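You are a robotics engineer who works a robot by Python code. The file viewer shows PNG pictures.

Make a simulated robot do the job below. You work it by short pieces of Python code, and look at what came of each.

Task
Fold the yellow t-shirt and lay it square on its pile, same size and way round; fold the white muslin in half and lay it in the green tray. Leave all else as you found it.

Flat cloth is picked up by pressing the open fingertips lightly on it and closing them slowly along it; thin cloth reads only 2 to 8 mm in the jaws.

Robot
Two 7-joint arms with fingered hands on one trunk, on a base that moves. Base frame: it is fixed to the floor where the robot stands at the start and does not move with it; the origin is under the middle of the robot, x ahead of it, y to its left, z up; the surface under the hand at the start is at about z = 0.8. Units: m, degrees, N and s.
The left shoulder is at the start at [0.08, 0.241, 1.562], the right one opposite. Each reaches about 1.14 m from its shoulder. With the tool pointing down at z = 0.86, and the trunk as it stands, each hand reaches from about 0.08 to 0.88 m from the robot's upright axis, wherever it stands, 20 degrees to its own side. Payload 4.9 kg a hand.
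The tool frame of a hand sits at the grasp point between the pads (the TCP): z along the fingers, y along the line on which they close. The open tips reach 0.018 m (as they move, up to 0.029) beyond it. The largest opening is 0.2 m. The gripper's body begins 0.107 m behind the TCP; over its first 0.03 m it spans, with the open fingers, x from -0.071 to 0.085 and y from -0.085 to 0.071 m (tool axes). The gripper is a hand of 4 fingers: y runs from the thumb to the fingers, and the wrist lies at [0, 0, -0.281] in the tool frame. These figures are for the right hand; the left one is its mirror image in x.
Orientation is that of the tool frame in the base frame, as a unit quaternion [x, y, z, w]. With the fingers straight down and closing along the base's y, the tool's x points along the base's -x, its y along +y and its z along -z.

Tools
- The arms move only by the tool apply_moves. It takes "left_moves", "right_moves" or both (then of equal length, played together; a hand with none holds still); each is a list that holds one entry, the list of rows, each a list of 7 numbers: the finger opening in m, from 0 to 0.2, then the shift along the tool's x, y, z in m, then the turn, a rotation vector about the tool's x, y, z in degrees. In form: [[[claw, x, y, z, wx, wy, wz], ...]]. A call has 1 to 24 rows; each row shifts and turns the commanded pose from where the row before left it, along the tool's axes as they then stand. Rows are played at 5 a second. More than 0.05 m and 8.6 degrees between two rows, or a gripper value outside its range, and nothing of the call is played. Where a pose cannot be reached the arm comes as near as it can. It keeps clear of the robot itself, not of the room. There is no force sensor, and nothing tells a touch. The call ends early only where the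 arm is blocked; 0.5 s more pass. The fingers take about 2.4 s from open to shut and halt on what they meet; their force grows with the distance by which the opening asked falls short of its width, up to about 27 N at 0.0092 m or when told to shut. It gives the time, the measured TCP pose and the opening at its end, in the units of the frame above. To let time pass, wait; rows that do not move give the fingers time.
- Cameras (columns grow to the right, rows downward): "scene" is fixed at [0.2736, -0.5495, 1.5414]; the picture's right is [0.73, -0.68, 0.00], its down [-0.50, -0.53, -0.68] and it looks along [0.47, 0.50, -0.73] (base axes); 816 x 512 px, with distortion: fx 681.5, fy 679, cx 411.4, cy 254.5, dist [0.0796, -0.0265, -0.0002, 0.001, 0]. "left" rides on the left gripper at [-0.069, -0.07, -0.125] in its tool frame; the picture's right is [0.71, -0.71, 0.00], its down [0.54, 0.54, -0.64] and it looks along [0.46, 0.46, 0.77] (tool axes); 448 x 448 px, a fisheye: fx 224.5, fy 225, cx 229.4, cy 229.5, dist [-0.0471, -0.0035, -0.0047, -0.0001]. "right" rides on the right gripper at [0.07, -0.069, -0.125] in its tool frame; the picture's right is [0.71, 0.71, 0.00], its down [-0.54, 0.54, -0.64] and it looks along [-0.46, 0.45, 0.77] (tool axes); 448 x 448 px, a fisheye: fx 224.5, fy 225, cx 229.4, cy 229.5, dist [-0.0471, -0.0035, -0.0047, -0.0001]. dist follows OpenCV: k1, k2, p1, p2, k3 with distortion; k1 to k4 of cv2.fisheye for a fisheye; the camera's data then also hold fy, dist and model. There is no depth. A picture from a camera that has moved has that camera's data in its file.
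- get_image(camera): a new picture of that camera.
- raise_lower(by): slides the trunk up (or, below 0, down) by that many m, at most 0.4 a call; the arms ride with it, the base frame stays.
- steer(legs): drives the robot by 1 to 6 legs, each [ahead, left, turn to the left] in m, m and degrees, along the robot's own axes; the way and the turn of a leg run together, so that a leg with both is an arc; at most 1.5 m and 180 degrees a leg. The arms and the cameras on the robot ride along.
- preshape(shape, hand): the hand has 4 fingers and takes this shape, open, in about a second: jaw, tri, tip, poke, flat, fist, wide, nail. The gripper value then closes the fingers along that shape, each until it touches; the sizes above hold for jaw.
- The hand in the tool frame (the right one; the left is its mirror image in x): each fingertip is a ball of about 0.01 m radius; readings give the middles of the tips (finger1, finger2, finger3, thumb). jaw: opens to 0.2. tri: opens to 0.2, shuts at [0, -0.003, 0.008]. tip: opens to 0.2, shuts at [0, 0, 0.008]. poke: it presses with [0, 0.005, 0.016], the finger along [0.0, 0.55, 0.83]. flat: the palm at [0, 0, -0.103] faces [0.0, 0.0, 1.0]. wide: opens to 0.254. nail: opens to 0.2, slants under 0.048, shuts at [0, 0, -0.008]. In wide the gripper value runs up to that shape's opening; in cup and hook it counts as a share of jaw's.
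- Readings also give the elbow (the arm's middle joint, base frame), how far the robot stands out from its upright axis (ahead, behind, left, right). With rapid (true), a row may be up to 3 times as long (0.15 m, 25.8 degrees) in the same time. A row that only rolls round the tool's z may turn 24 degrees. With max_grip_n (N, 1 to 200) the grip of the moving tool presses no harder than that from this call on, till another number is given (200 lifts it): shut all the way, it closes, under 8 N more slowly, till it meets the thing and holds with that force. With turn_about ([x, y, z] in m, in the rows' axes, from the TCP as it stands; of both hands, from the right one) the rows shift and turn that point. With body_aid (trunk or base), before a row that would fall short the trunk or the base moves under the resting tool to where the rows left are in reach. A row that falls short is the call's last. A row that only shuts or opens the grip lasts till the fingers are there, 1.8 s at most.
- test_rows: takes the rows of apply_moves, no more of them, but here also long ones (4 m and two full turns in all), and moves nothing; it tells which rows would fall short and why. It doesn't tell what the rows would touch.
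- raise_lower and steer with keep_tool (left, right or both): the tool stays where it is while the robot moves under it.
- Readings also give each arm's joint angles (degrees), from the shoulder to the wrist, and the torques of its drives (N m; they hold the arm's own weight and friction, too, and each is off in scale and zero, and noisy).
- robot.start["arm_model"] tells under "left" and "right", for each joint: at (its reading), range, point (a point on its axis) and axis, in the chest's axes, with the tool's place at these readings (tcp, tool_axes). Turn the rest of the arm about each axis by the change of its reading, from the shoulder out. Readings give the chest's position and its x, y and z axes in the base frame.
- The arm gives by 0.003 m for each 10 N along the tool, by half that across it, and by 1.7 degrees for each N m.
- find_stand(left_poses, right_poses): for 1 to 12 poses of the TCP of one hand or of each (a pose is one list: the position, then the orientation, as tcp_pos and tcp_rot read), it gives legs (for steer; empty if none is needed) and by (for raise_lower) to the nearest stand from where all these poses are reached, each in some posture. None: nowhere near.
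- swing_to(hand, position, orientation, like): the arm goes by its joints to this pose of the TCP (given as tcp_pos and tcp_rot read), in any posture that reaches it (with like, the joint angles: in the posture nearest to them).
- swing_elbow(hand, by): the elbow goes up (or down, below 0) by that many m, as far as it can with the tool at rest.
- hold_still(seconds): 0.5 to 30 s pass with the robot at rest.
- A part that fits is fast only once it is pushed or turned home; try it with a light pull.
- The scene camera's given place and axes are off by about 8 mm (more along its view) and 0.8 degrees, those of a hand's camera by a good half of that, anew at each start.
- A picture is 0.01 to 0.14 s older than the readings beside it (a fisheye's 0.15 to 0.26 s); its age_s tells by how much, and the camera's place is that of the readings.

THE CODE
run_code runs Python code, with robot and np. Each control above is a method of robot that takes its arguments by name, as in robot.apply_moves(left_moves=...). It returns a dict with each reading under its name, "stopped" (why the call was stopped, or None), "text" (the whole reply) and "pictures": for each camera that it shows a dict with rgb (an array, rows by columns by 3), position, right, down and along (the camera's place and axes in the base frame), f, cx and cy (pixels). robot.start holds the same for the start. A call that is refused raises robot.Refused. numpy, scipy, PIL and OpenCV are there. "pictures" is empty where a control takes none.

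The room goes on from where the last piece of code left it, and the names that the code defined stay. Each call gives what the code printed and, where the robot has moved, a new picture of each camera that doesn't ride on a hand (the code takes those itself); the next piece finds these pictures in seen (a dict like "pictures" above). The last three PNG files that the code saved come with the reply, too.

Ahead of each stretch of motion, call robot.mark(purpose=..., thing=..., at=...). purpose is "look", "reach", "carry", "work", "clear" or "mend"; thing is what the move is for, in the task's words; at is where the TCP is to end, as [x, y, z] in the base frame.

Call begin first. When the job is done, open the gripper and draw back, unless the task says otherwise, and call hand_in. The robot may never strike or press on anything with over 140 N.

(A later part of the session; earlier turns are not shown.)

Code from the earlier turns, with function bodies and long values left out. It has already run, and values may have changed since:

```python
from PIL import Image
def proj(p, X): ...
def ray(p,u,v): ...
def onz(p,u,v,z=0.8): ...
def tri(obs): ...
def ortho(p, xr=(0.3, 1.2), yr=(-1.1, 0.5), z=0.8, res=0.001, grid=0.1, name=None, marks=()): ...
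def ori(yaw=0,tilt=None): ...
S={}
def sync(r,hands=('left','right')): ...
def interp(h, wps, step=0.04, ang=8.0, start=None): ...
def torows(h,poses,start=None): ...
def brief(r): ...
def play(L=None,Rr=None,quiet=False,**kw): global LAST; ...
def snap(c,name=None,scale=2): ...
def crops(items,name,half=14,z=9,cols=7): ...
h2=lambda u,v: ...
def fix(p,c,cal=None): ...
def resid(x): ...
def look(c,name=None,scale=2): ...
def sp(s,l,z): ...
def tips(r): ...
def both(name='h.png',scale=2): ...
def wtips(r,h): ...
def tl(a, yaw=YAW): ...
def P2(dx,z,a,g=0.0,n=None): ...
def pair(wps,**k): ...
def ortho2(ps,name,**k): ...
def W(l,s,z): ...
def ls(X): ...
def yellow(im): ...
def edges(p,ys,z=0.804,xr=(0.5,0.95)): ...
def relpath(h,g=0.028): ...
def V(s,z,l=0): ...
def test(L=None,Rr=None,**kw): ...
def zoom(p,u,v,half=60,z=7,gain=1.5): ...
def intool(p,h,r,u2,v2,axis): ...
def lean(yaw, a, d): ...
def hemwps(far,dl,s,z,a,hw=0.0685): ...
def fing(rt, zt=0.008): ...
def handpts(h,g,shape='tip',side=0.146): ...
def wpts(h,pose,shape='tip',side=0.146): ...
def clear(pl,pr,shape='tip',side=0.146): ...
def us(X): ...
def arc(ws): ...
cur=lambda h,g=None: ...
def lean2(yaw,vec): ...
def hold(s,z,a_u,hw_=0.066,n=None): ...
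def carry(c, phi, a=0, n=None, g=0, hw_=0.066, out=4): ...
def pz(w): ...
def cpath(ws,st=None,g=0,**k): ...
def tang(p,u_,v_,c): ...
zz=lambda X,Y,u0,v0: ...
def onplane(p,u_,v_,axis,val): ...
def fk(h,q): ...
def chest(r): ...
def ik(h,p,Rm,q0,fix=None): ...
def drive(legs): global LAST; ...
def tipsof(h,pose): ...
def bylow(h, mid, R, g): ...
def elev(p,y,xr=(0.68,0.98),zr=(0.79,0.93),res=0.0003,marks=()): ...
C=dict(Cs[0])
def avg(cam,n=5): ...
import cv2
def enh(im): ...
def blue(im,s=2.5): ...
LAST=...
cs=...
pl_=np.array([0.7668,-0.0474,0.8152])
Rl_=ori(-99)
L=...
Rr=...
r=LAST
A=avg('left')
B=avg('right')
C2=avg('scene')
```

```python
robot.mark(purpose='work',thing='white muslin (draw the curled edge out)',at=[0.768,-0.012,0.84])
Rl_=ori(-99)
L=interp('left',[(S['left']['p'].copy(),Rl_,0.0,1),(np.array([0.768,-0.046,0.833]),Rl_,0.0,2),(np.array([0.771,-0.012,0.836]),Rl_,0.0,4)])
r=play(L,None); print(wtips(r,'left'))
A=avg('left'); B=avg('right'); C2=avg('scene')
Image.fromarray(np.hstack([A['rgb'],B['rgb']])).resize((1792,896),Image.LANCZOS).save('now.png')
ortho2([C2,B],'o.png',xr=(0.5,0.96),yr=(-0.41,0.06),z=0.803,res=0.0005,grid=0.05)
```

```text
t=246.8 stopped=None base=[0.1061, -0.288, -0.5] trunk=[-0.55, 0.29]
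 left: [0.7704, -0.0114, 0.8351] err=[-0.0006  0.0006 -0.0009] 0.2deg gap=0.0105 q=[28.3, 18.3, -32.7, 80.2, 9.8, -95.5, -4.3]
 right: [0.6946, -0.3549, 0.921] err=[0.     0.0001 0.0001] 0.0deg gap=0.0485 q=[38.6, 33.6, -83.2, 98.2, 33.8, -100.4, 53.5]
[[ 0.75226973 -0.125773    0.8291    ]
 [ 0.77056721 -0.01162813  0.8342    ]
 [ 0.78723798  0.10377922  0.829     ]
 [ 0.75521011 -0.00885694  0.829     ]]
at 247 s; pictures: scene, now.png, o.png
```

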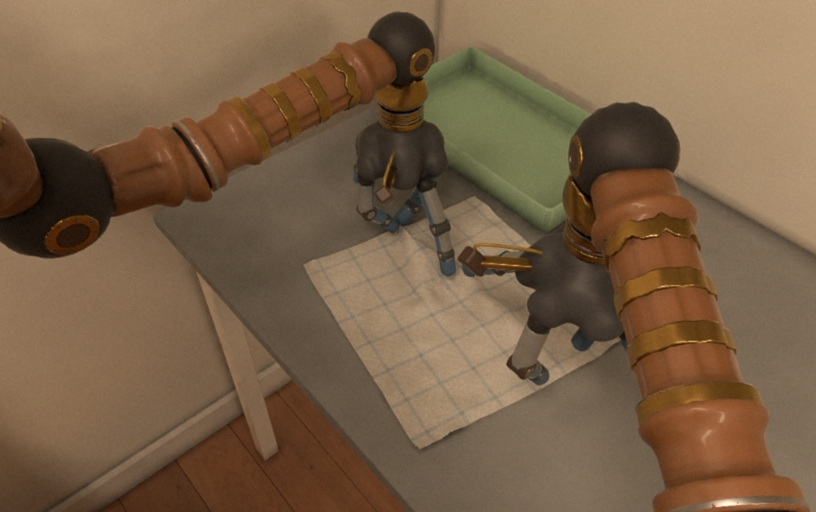

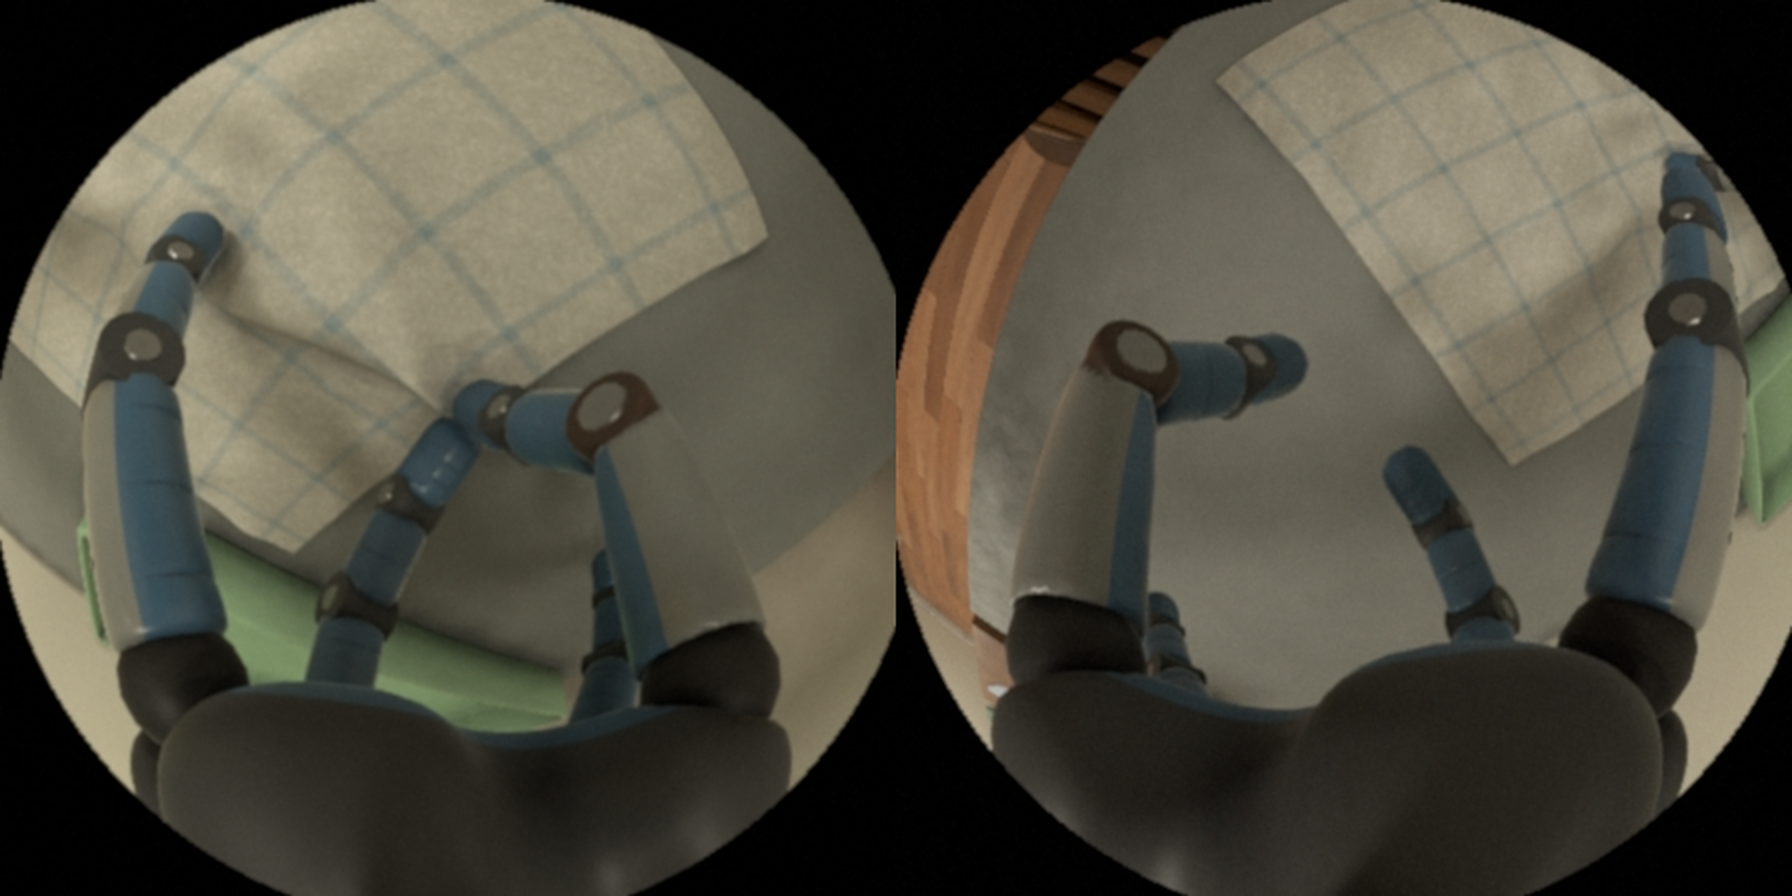

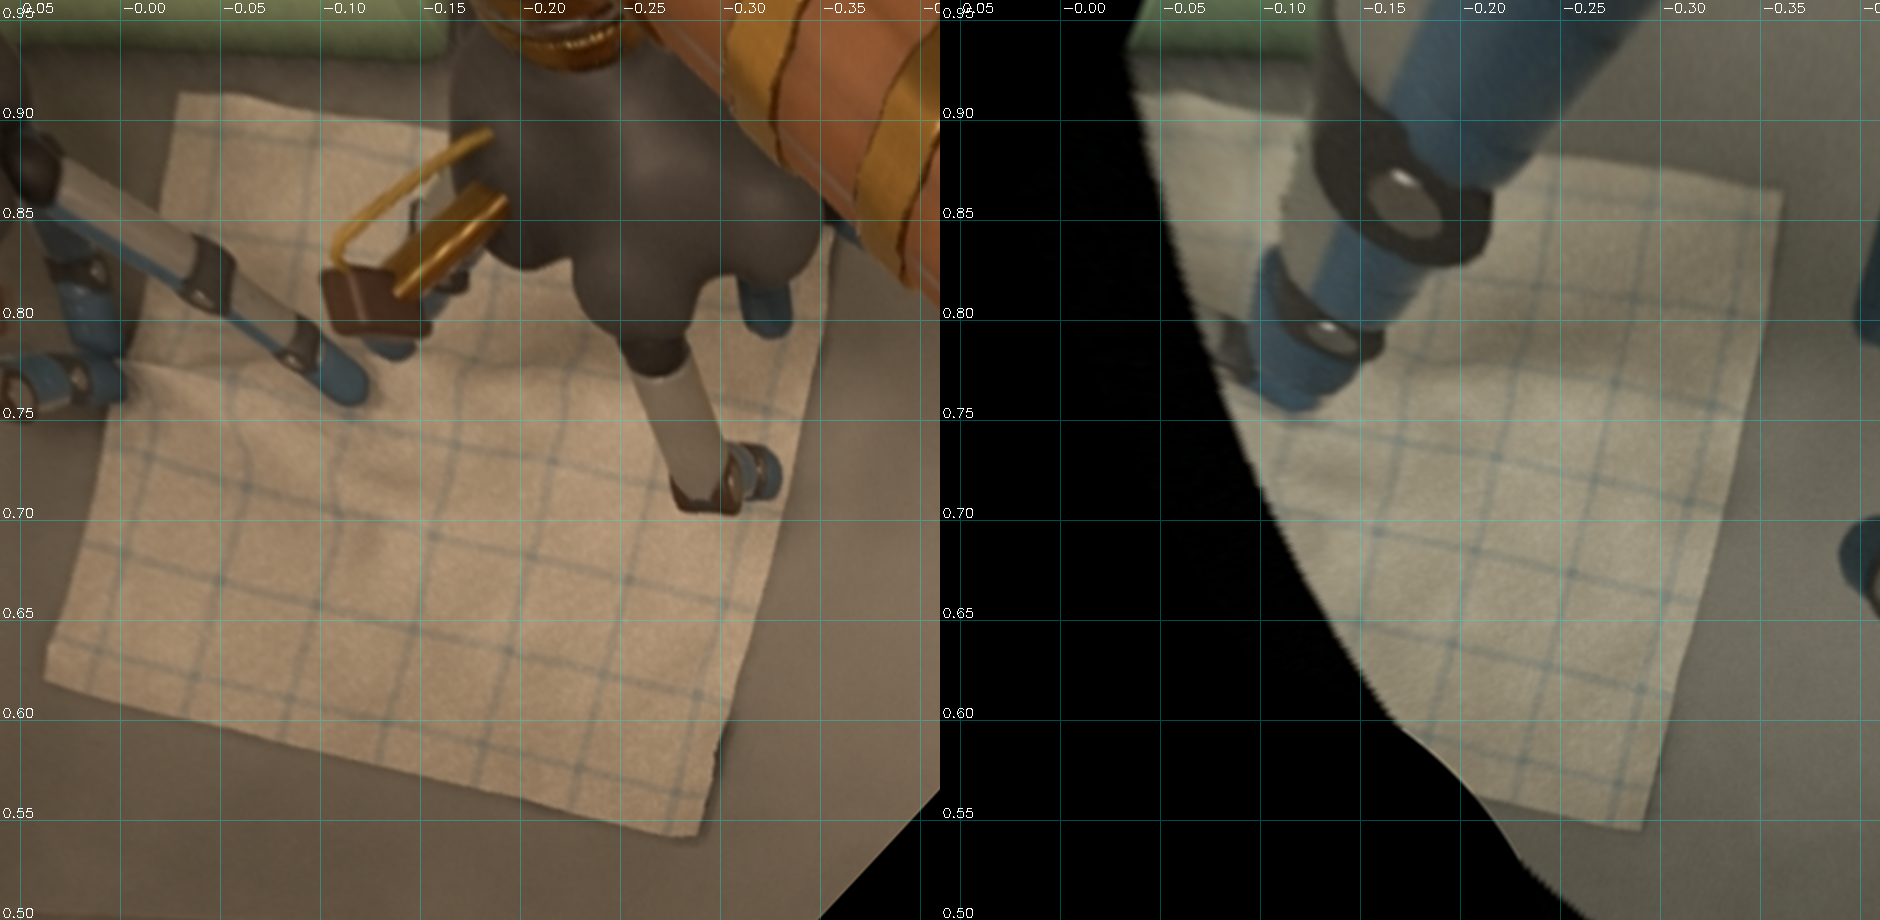

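```python
im=np.asarray(zoom(C2,430,275,half=60,z=9,gain=1.5)).copy()
for uv in [(245,232),(333,325),(175,163),(333,135),(427,232)]:
    for zz,col in ((0.802,(255,0,0)),(0.812,(0,160,0)),(0.822,(0,0,255))):
        P_=onz(A,*h2(*uv),zz); q_=np.ravel(proj(C2,P_))
        cv2.circle(im,(int((q_[0]-370+0.5)*9),int((q_[1]-215+0.5)*9)),4,col,-1)
Image.fromarray(im).save('z.png')
NRc=onz(B,*h2(1216-896,79),0.802); FRc=onz(B,*h2(1511-896,464),0.802)
print(NRc,FRc,np.linalg.norm(NRc-FRc),(NRc+FRc)/2, onz(B,*h2(1415-896,281),0.802))
```

```text
[ 0.54422645 -0.28904065  0.802     ] [ 0.86326437 -0.36074544  0.802     ] 0.3269965888002539 [ 0.70374541 -0.32489305  0.802     ] [ 0.70952393 -0.31472     0.802     ]
at 247 s; pictures: z.png
```

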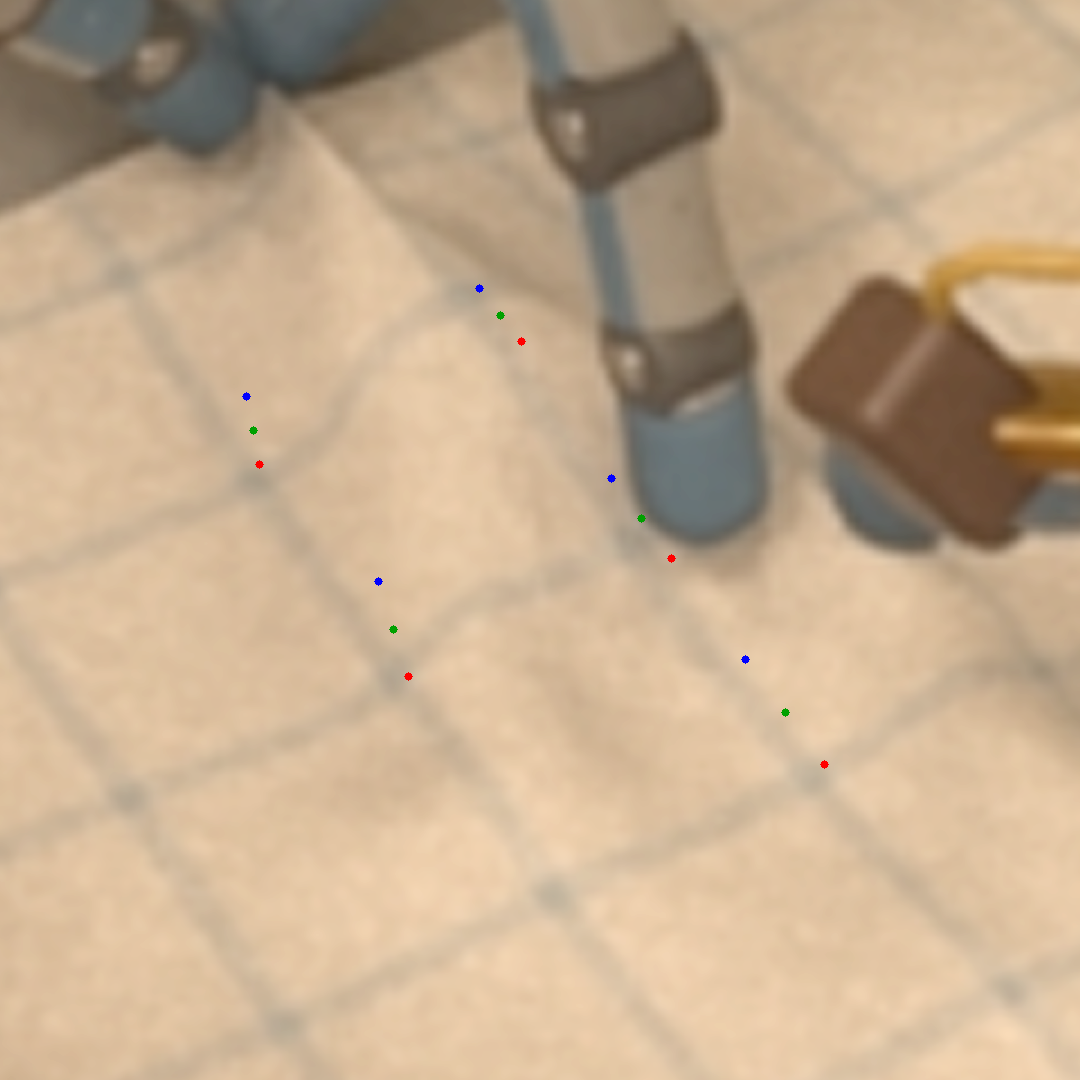

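```python
robot.mark(purpose='reach',thing='white muslin (right end of the middle line)',at=[0.706,-0.307,0.818])
pr_=np.array([0.7068,-0.3068,0.8180]); Rr_=ori(-102)
Rr=interp('right',[(pr_+[0,0,0.02],Rr_,0.048,4),(pr_,Rr_,0.048,3),(pr_,Rr_,0.048,1),(pr_,Rr_,0.0,10),(pr_,Rr_,0.0,1)])
if test(None,Rr):
    try:
        r=play(None,Rr)
    except RuntimeError:
        r=LAST
    print(wtips(r,'right'))
    A=avg('left',2); B=avg('right'); C2=avg('scene')
    Image.fromarray(np.hstack([A['rgb'],B['rgb']])).resize((1792,896),Image.LANCZOS).save('now.png')
```

```text
every row is in reach
t=252.0 stopped=None base=[0.1061, -0.288, -0.5] trunk=[-0.55, 0.29]
 left: [0.7704, -0.0114, 0.8351] err=[-0.0006  0.0006 -0.0009] 0.3deg gap=0.0105 q=[28.2, 18.3, -32.8, 80.2, 9.7, -95.4, -4.2]
 right: [0.7071, -0.3064, 0.8184] err=[0.0003 0.0004 0.0004] 0.1deg gap=0.0202 q=[26.8, 31.1, -79.0, 80.8, 30.3, -87.5, 60.7]
[[ 0.7318414  -0.19213792  0.81248229]
 [ 0.71441144 -0.30856693  0.81650864]
 [ 0.68332677 -0.42003071  0.81201998]
 [ 0.6962085  -0.30427884  0.81398573]]
at 252 s; pictures: scene, now.png
```

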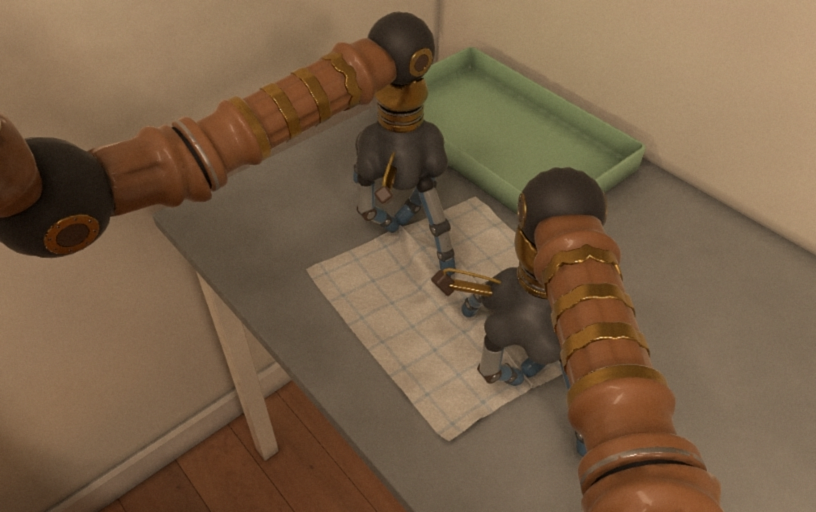

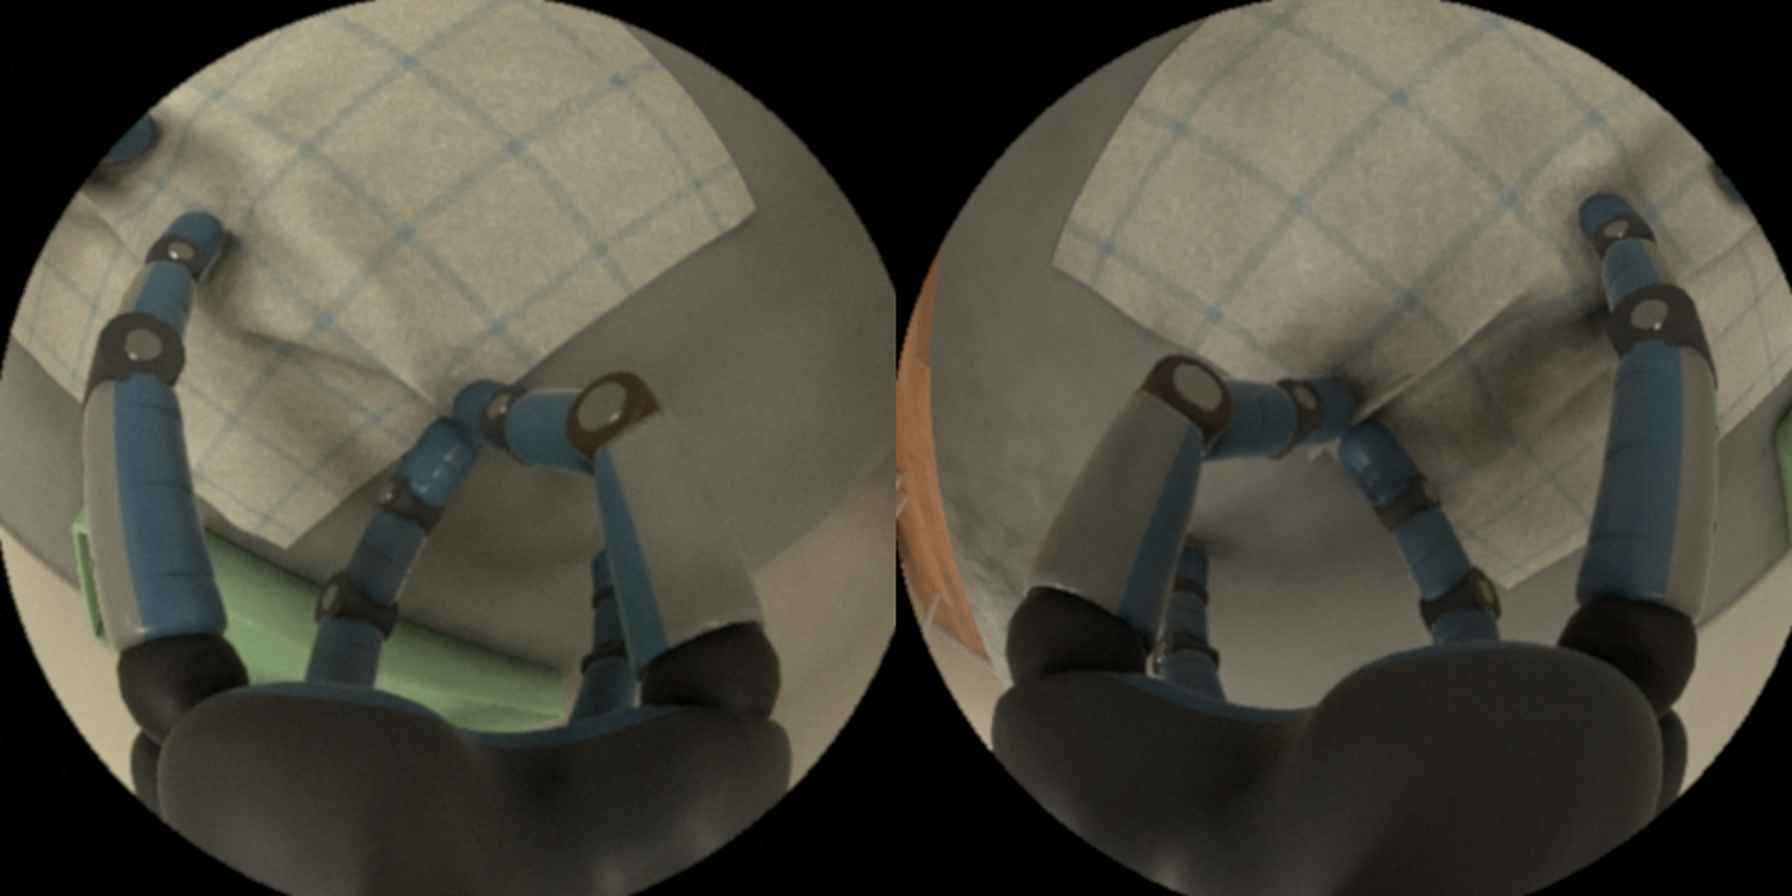

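```python
OFF={'left':np.array([0.0005,-0.008,0.0035]),'right':np.array([0,-0.002,0.003])}
DY={'left':-178,'right':-181}
def mpose(c,th,lam,dd=0.301,g=0.0):
    u_=np.array([np.cos(np.radians(th)),np.sin(np.radians(th)),0]); back=np.array([-u_[1],u_[0],0])
    out={}
    for h,s in (('left',1),('right',-1)):
        R_=lean(th+DY[h],lam,back)
        out[h]=(np.array(c)+s*dd/2*u_-R_.apply(OFF[h]),R_,g)
    return out
def mpath(wps):
    Ls=[];Rs=[]
    for c,th,lam,n,*rest in wps:
        m=mpose(c,th,lam,*rest); Ls.append(m['left']+(n,)); Rs.append(m['right']+(n,))
    return interp('left',Ls),interp('right',Rs)
m=mpose((0.734,-0.158,0.85),79,0); print(m['left'][0],m['right'][0],S['left']['p'],S['right']['p'])
robot.mark(purpose='work',thing='white muslin (fold in half)',at=[0.76,-0.30,1.035])
L,Rr=mpath([((0.734,-0.158,0.85),79,0,3),((0.735,-0.158,0.92),80,6,4),((0.738,-0.157,0.975),82,14,4),((0.76,-0.15,1.035),87.6,26,5)])
if test(L,Rr):
    r=play(L,Rr); print(r['left_elbow'],r['right_elbow'])
    A=avg('left',2); B=avg('right',2); C2=avg('scene',2)
    Image.fromarray(np.hstack([A['rgb'],B['rgb']])).resize((1792,896),Image.LANCZOS).save('now.png')
```

```text
[ 0.77054004 -0.01201043  0.8535    ] [ 0.70723954 -0.30615071  0.853     ] [ 0.771 -0.012  0.836] [ 0.7068 -0.3068  0.818 ]
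every row is in reach
t=255.6 stopped=None base=[0.1061, -0.288, -0.5] trunk=[-0.55, 0.29]
 left: [0.7715, 0.0004, 1.0419] err=[-0.0005  0.0005  0.0002] 0.5deg gap=0.0105 q=[32.8, 8.4, -28.1, 117.6, 6.6, -99.1, -1.8]
 right: [0.7536, -0.3005, 1.0393] err=[-0.0006 -0.0001  0.0007] 0.2deg gap=0.0199 q=[33.2, 38.8, -85.3, 111.5, 16.8, -98.7, 64.3]
[0.284, -0.01, 1.095] [0.444, -0.652, 1.185]
at 256 s; pictures: scene, now.png
```

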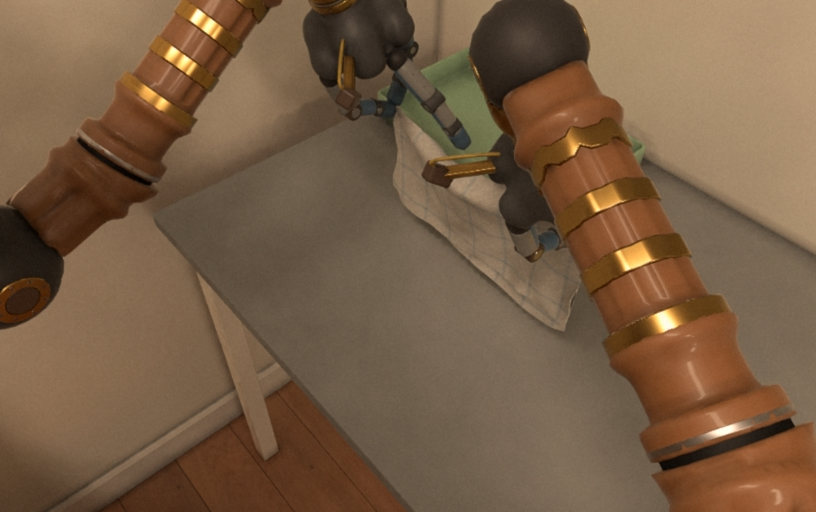

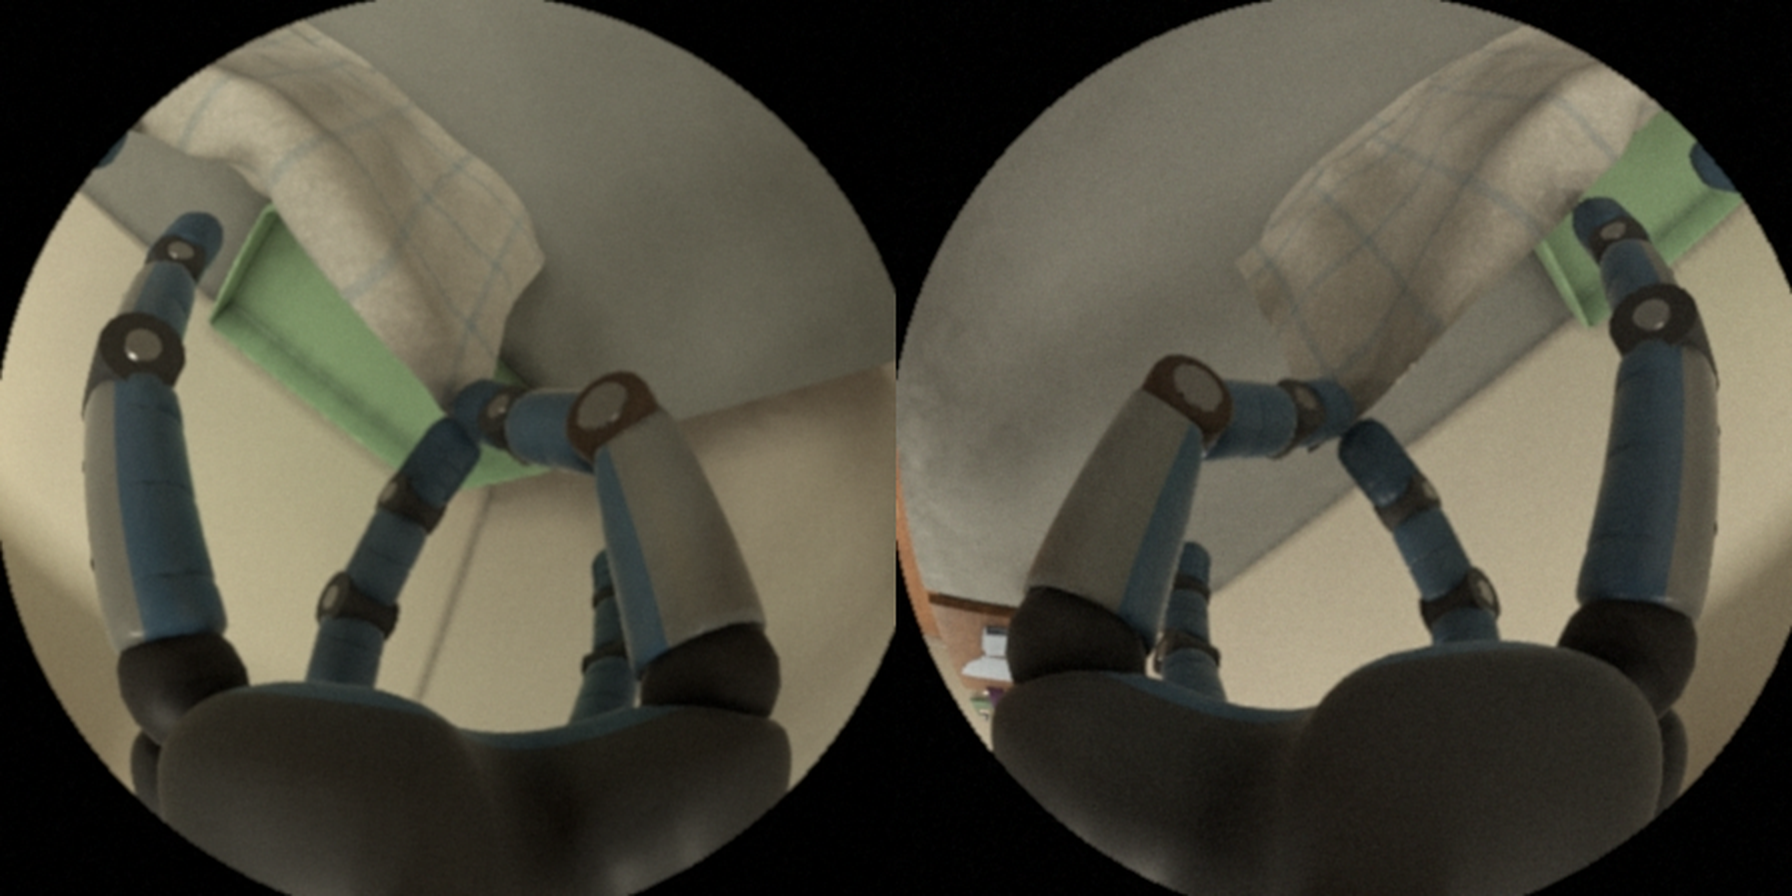

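```python
A=avg('left'); B=avg('right'); C2=avg('scene')
Image.fromarray(np.asarray(zoom(C2,485,215,half=125,z=5,gain=1.5))).save('z.png')
Image.fromarray(np.hstack([np.asarray(zoom(A,180,125,half=110,z=4,gain=1.5)),np.asarray(zoom(B,275,125,half=110,z=4,gain=1.5))])).save('z2.png')
print('BL',tri([(A,*h2(545,262)),(C2,393,185)]))
print('BR',tri([(B,*h2(1237-896,262)),(C2,563,330)]))
print('tray far right',tri([(A,*h2(211,322)),(B,*h2(1589-896,327)),(C,644,146)]))
print('tray near right',tri([(A,*h2(270,203)),(C,549,209)]))
print('tray far left',tri([(A,*h2(465,489)),(C,470,48)]))
# wall corner: intersect two vertical planes
def az(P,uv):
    d_=ray(P,*uv); return np.array(P['position'][:2]),d_[:2]/np.linalg.norm(d_[:2])
o1,d1=az(A,h2(455,595)); o2,d2=az(C,(438.5,30))
t_=np.linalg.solve(np.array([d1,-d2]).T,o2-o1); print('wall corner',o1+t_[0]*d1)
```

```text
BL (array([0.78622356, 0.02157561, 0.86934692]), array([0.0013, 0.0013]))
BR (array([ 0.74851129, -0.3241314 ,  0.88372966]), array([0.0034, 0.0034]))
tray far right (array([ 1.15936798, -0.17111007,  0.84910451]), array([0.0027, 0.0011, 0.0023]))
tray near right (array([ 0.92599202, -0.16248298,  0.85447074]), array([0.0013, 0.0013]))
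tray far left (array([1.40436688, 0.42409452, 0.67148094]), array([0.0063, 0.0063]))
wall corner [1.20125499 0.33996098]
at 256 s; pictures: z.png, z2.png
```

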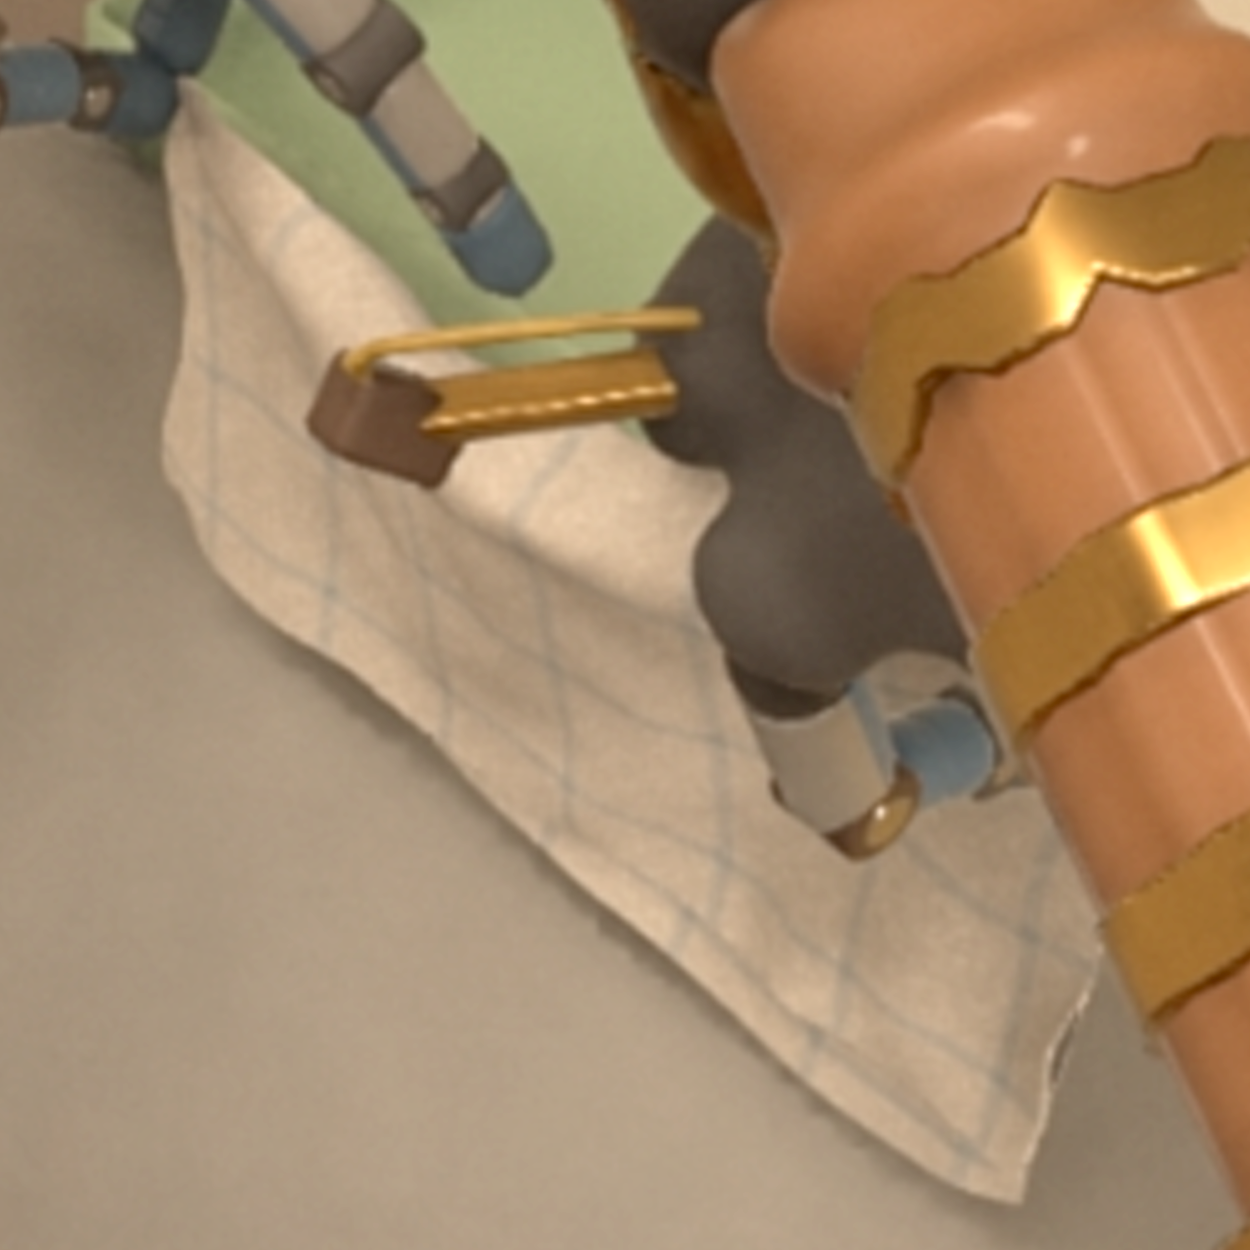

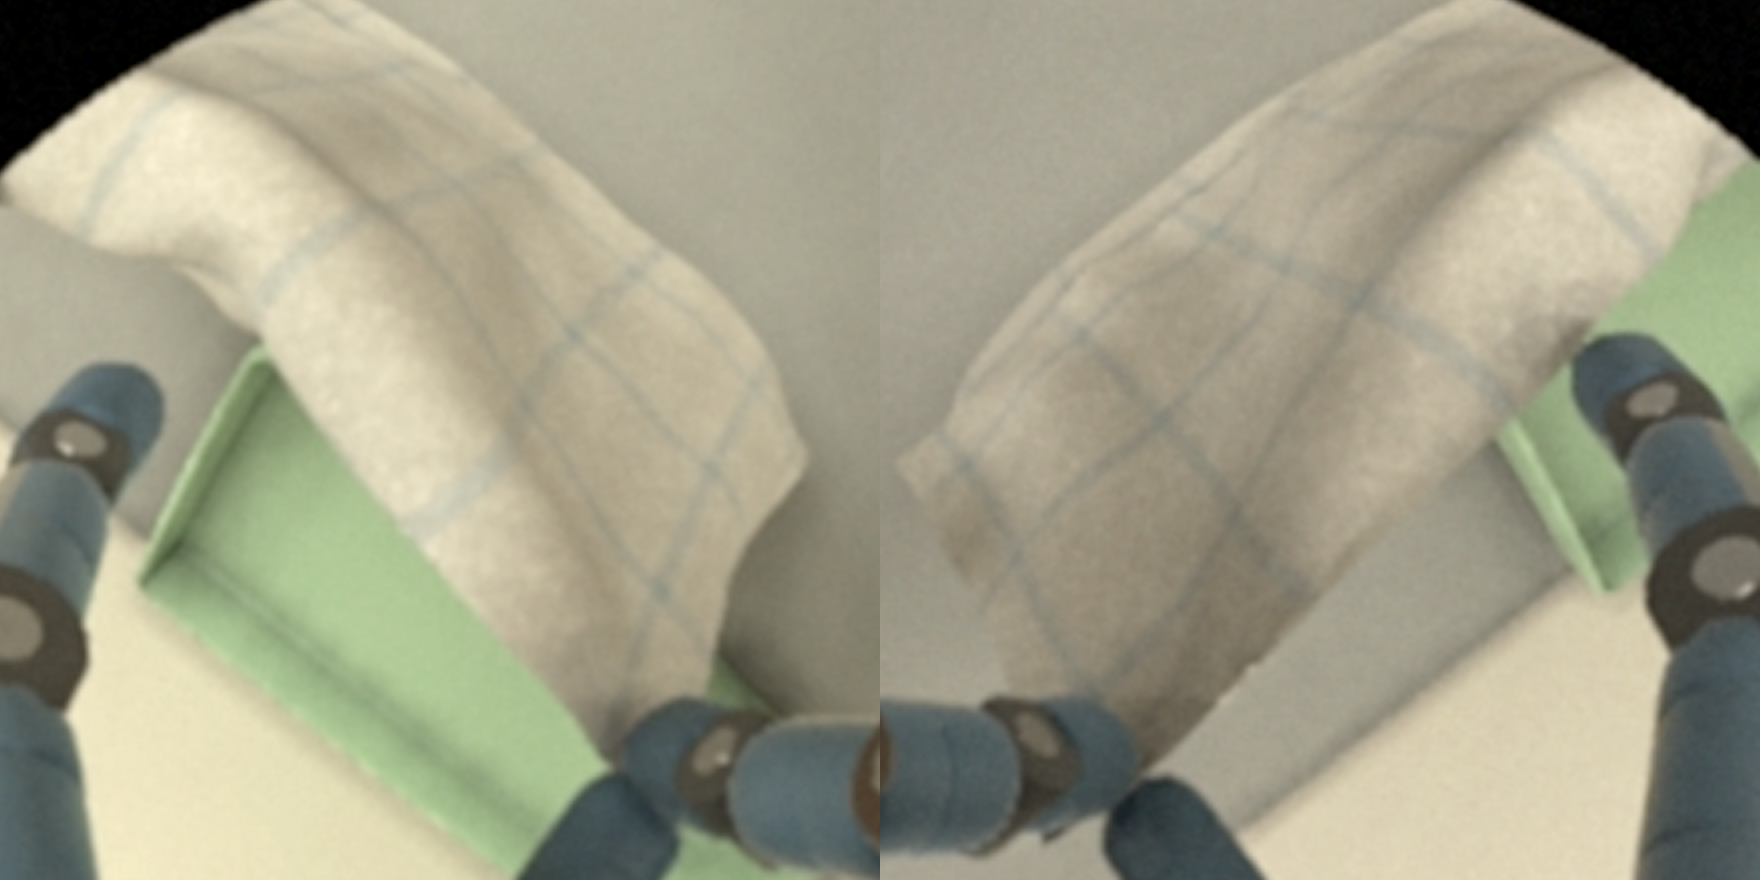

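```python
robot.mark(purpose='carry',thing='white muslin (to the green tray)',at=[1.10,-0.12,0.85])
r=drive([[0.137,0.166,0.0]])
print(r['left_elbow'],r['right_elbow'])
print({h:S[h]['p'] for h in S})
A=avg('left',2); B=avg('right',2); C2=avg('scene',2)
Image.fromarray(np.hstack([A['rgb'],B['rgb']])).resize((1792,896),Image.LANCZOS).save('now.png')
```

```text
t=258.2 stopped=None base=[0.24, -0.1234, -0.3] trunk=[-0.55, 0.29]
 left: [0.9089, 0.1682, 1.0412] err=[ 0.0041  0.0014 -0.0005] 0.4deg gap=0.0099 q=[32.9, 8.2, -27.9, 117.7, 6.9, -98.9, -1.9]
 right: [0.8911, -0.1329, 1.0387] err=[0.003  0.0007 0.0001] 0.4deg gap=0.0199 q=[33.3, 38.8, -85.4, 111.5, 16.7, -98.7, 64.4]
[0.419, 0.156, 1.0939] [0.581, -0.485, 1.185]
{'left': array([0.90484639, 0.16683287, 1.04165826]), 'right': array([ 0.88811745, -0.13356076,  1.03857299])}
at 261 s; pictures: scene, now.png
```

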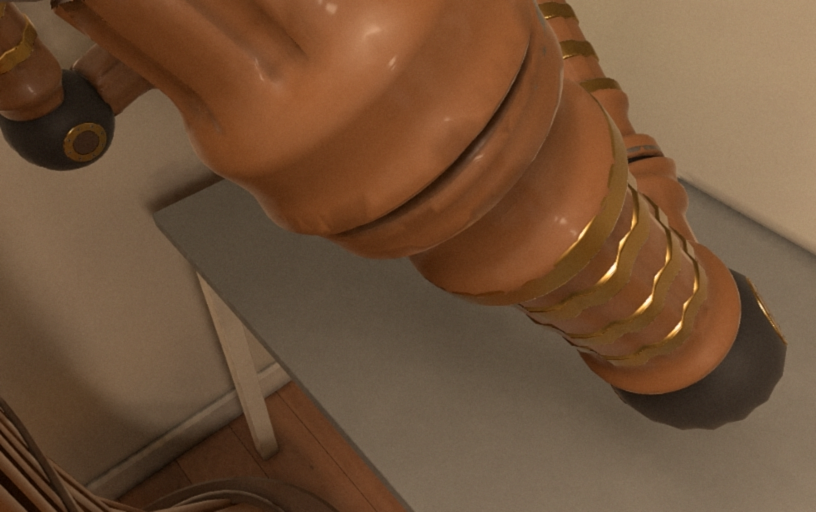

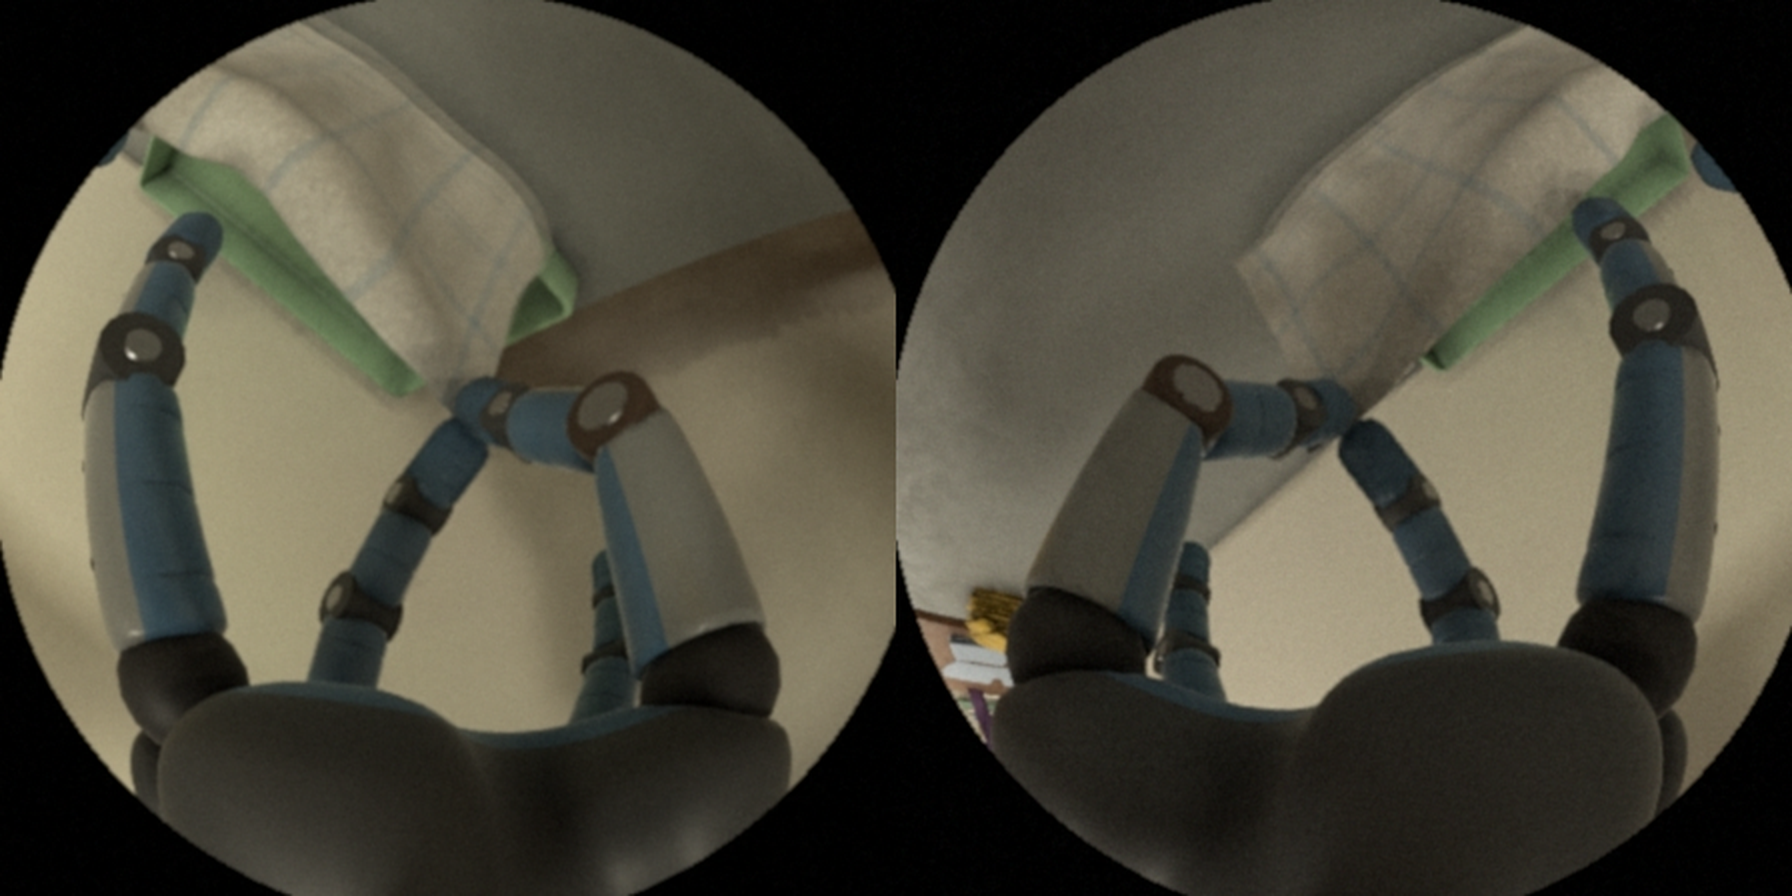

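```python
A=avg('left'); B=avg('right')
Image.fromarray(np.hstack([np.asarray(zoom(A,235,160,half=70,z=6,gain=1.7)),np.asarray(zoom(B,220,165,half=70,z=6,gain=1.7))])).save('z.png')
print(r['left_fingertips'],r['right_fingertips'])
print('far left',tri([(A,*h2(399,396)),(C,470,48)]),'far right',tri([(B,*h2(1440-896,368)),(C,644,146)]),'near left',tri([(A,*h2(571,316)),(C,378,92)]))
L,Rr=mpath([((0.945,0.03,1.035),87.5,24,3,0.302),((0.978,0.034,1.025),87.5,22,3,0.302)])
print(test(L,Rr))
```

```text
[[-0.1158, -0.0005, 0.006], [0.0026, -0.0045, -0.0012], [0.1164, -0.0009, 0.0061], [0.0003, -0.0163, 0.0069]] [[0.1159, -0.0001, 0.0057], [0.0, 0.0077, 0.0026], [-0.1161, 0.0004, 0.0062], [-0.0002, -0.0111, 0.0044]]
far left (array([1.17145259, 0.22718869, 0.85179375]), array([0.0024, 0.0024])) far right (array([ 1.15942741, -0.17005819,  0.84936326]), array([0.0018, 0.0018])) near left (array([0.94961521, 0.2414192 , 0.84980191]), array([0.0001, 0.0001]))
every row is in reach
True
at 261 s; pictures: scene, z.png
```

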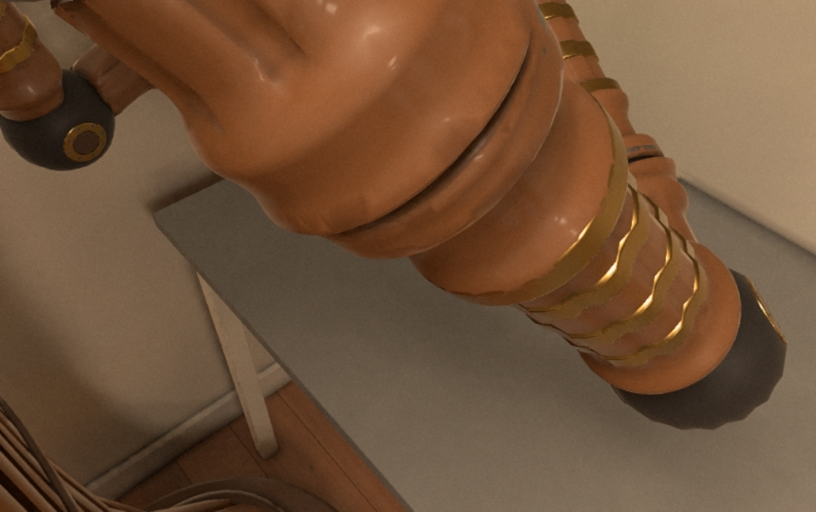

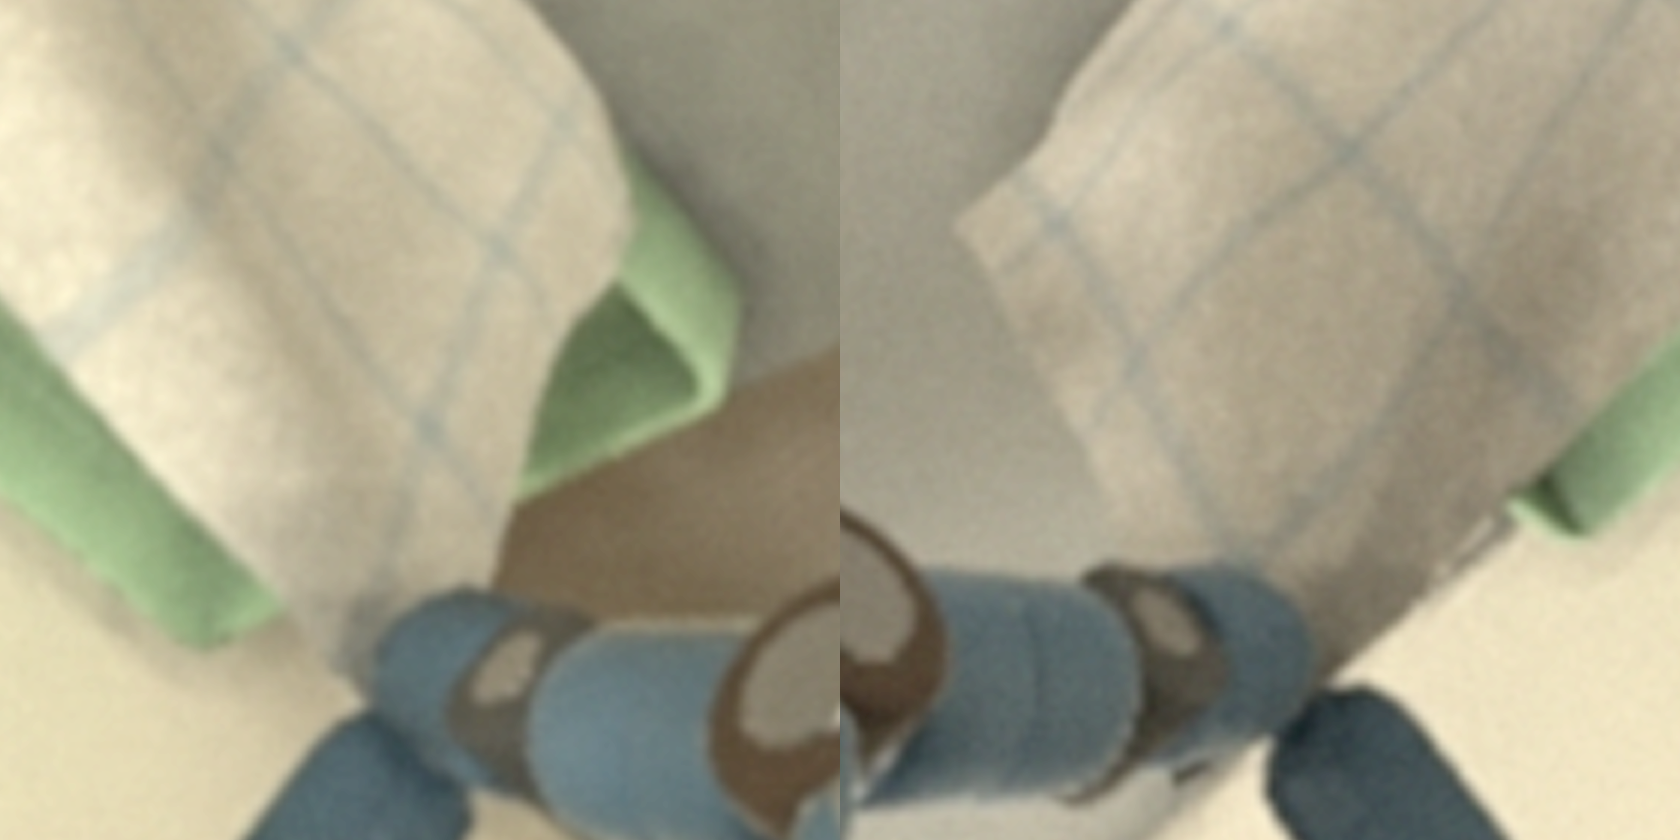

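```python
L,Rr=mpath([((0.94,0.028,1.037),87.5,24,3),((0.982,0.034,1.032),87.5,22,4)])
if test(L,Rr):
    r=play(L,Rr)
    r=robot.raise_lower(by=-0.05); LAST=r
    for h in S: S[h]['p']=S[h]['p']+[0,0,-0.05]
    print(r['left_tcp_pos'],r['right_tcp_pos'],S['left']['p'],S['right']['p'],r['left_finger_gap'],r['right_finger_gap'],r['left_elbow'])
    A,B=both('now.png')
```

```text
every row is in reach
t=263.0 stopped=None base=[0.2398, -0.1236, -0.3] trunk=[-0.55, 0.29]
 left: [0.9978, 0.1833, 1.0381] err=[ 0.0031 -0.0006 -0.0001] 0.5deg gap=0.0099 q=[28.6, 21.9, -26.8, 100.7, 11.4, -98.1, 1.9]
 right: [0.9784, -0.1169, 1.0367] err=[ 0.0022 -0.0005  0.0012] 0.7deg gap=0.0199 q=[22.1, 45.2, -74.3, 94.8, 25.4, -93.5, 60.9]
[0.9977, 0.1841, 0.9886] [0.9786, -0.1165, 0.9872] [0.99466729 0.1838696  0.98824671] [ 0.97616333 -0.11642348  0.98553065] 0.0099 0.0199 [0.511, 0.199, 1.081]
at 266 s; pictures: scene, now.png
```

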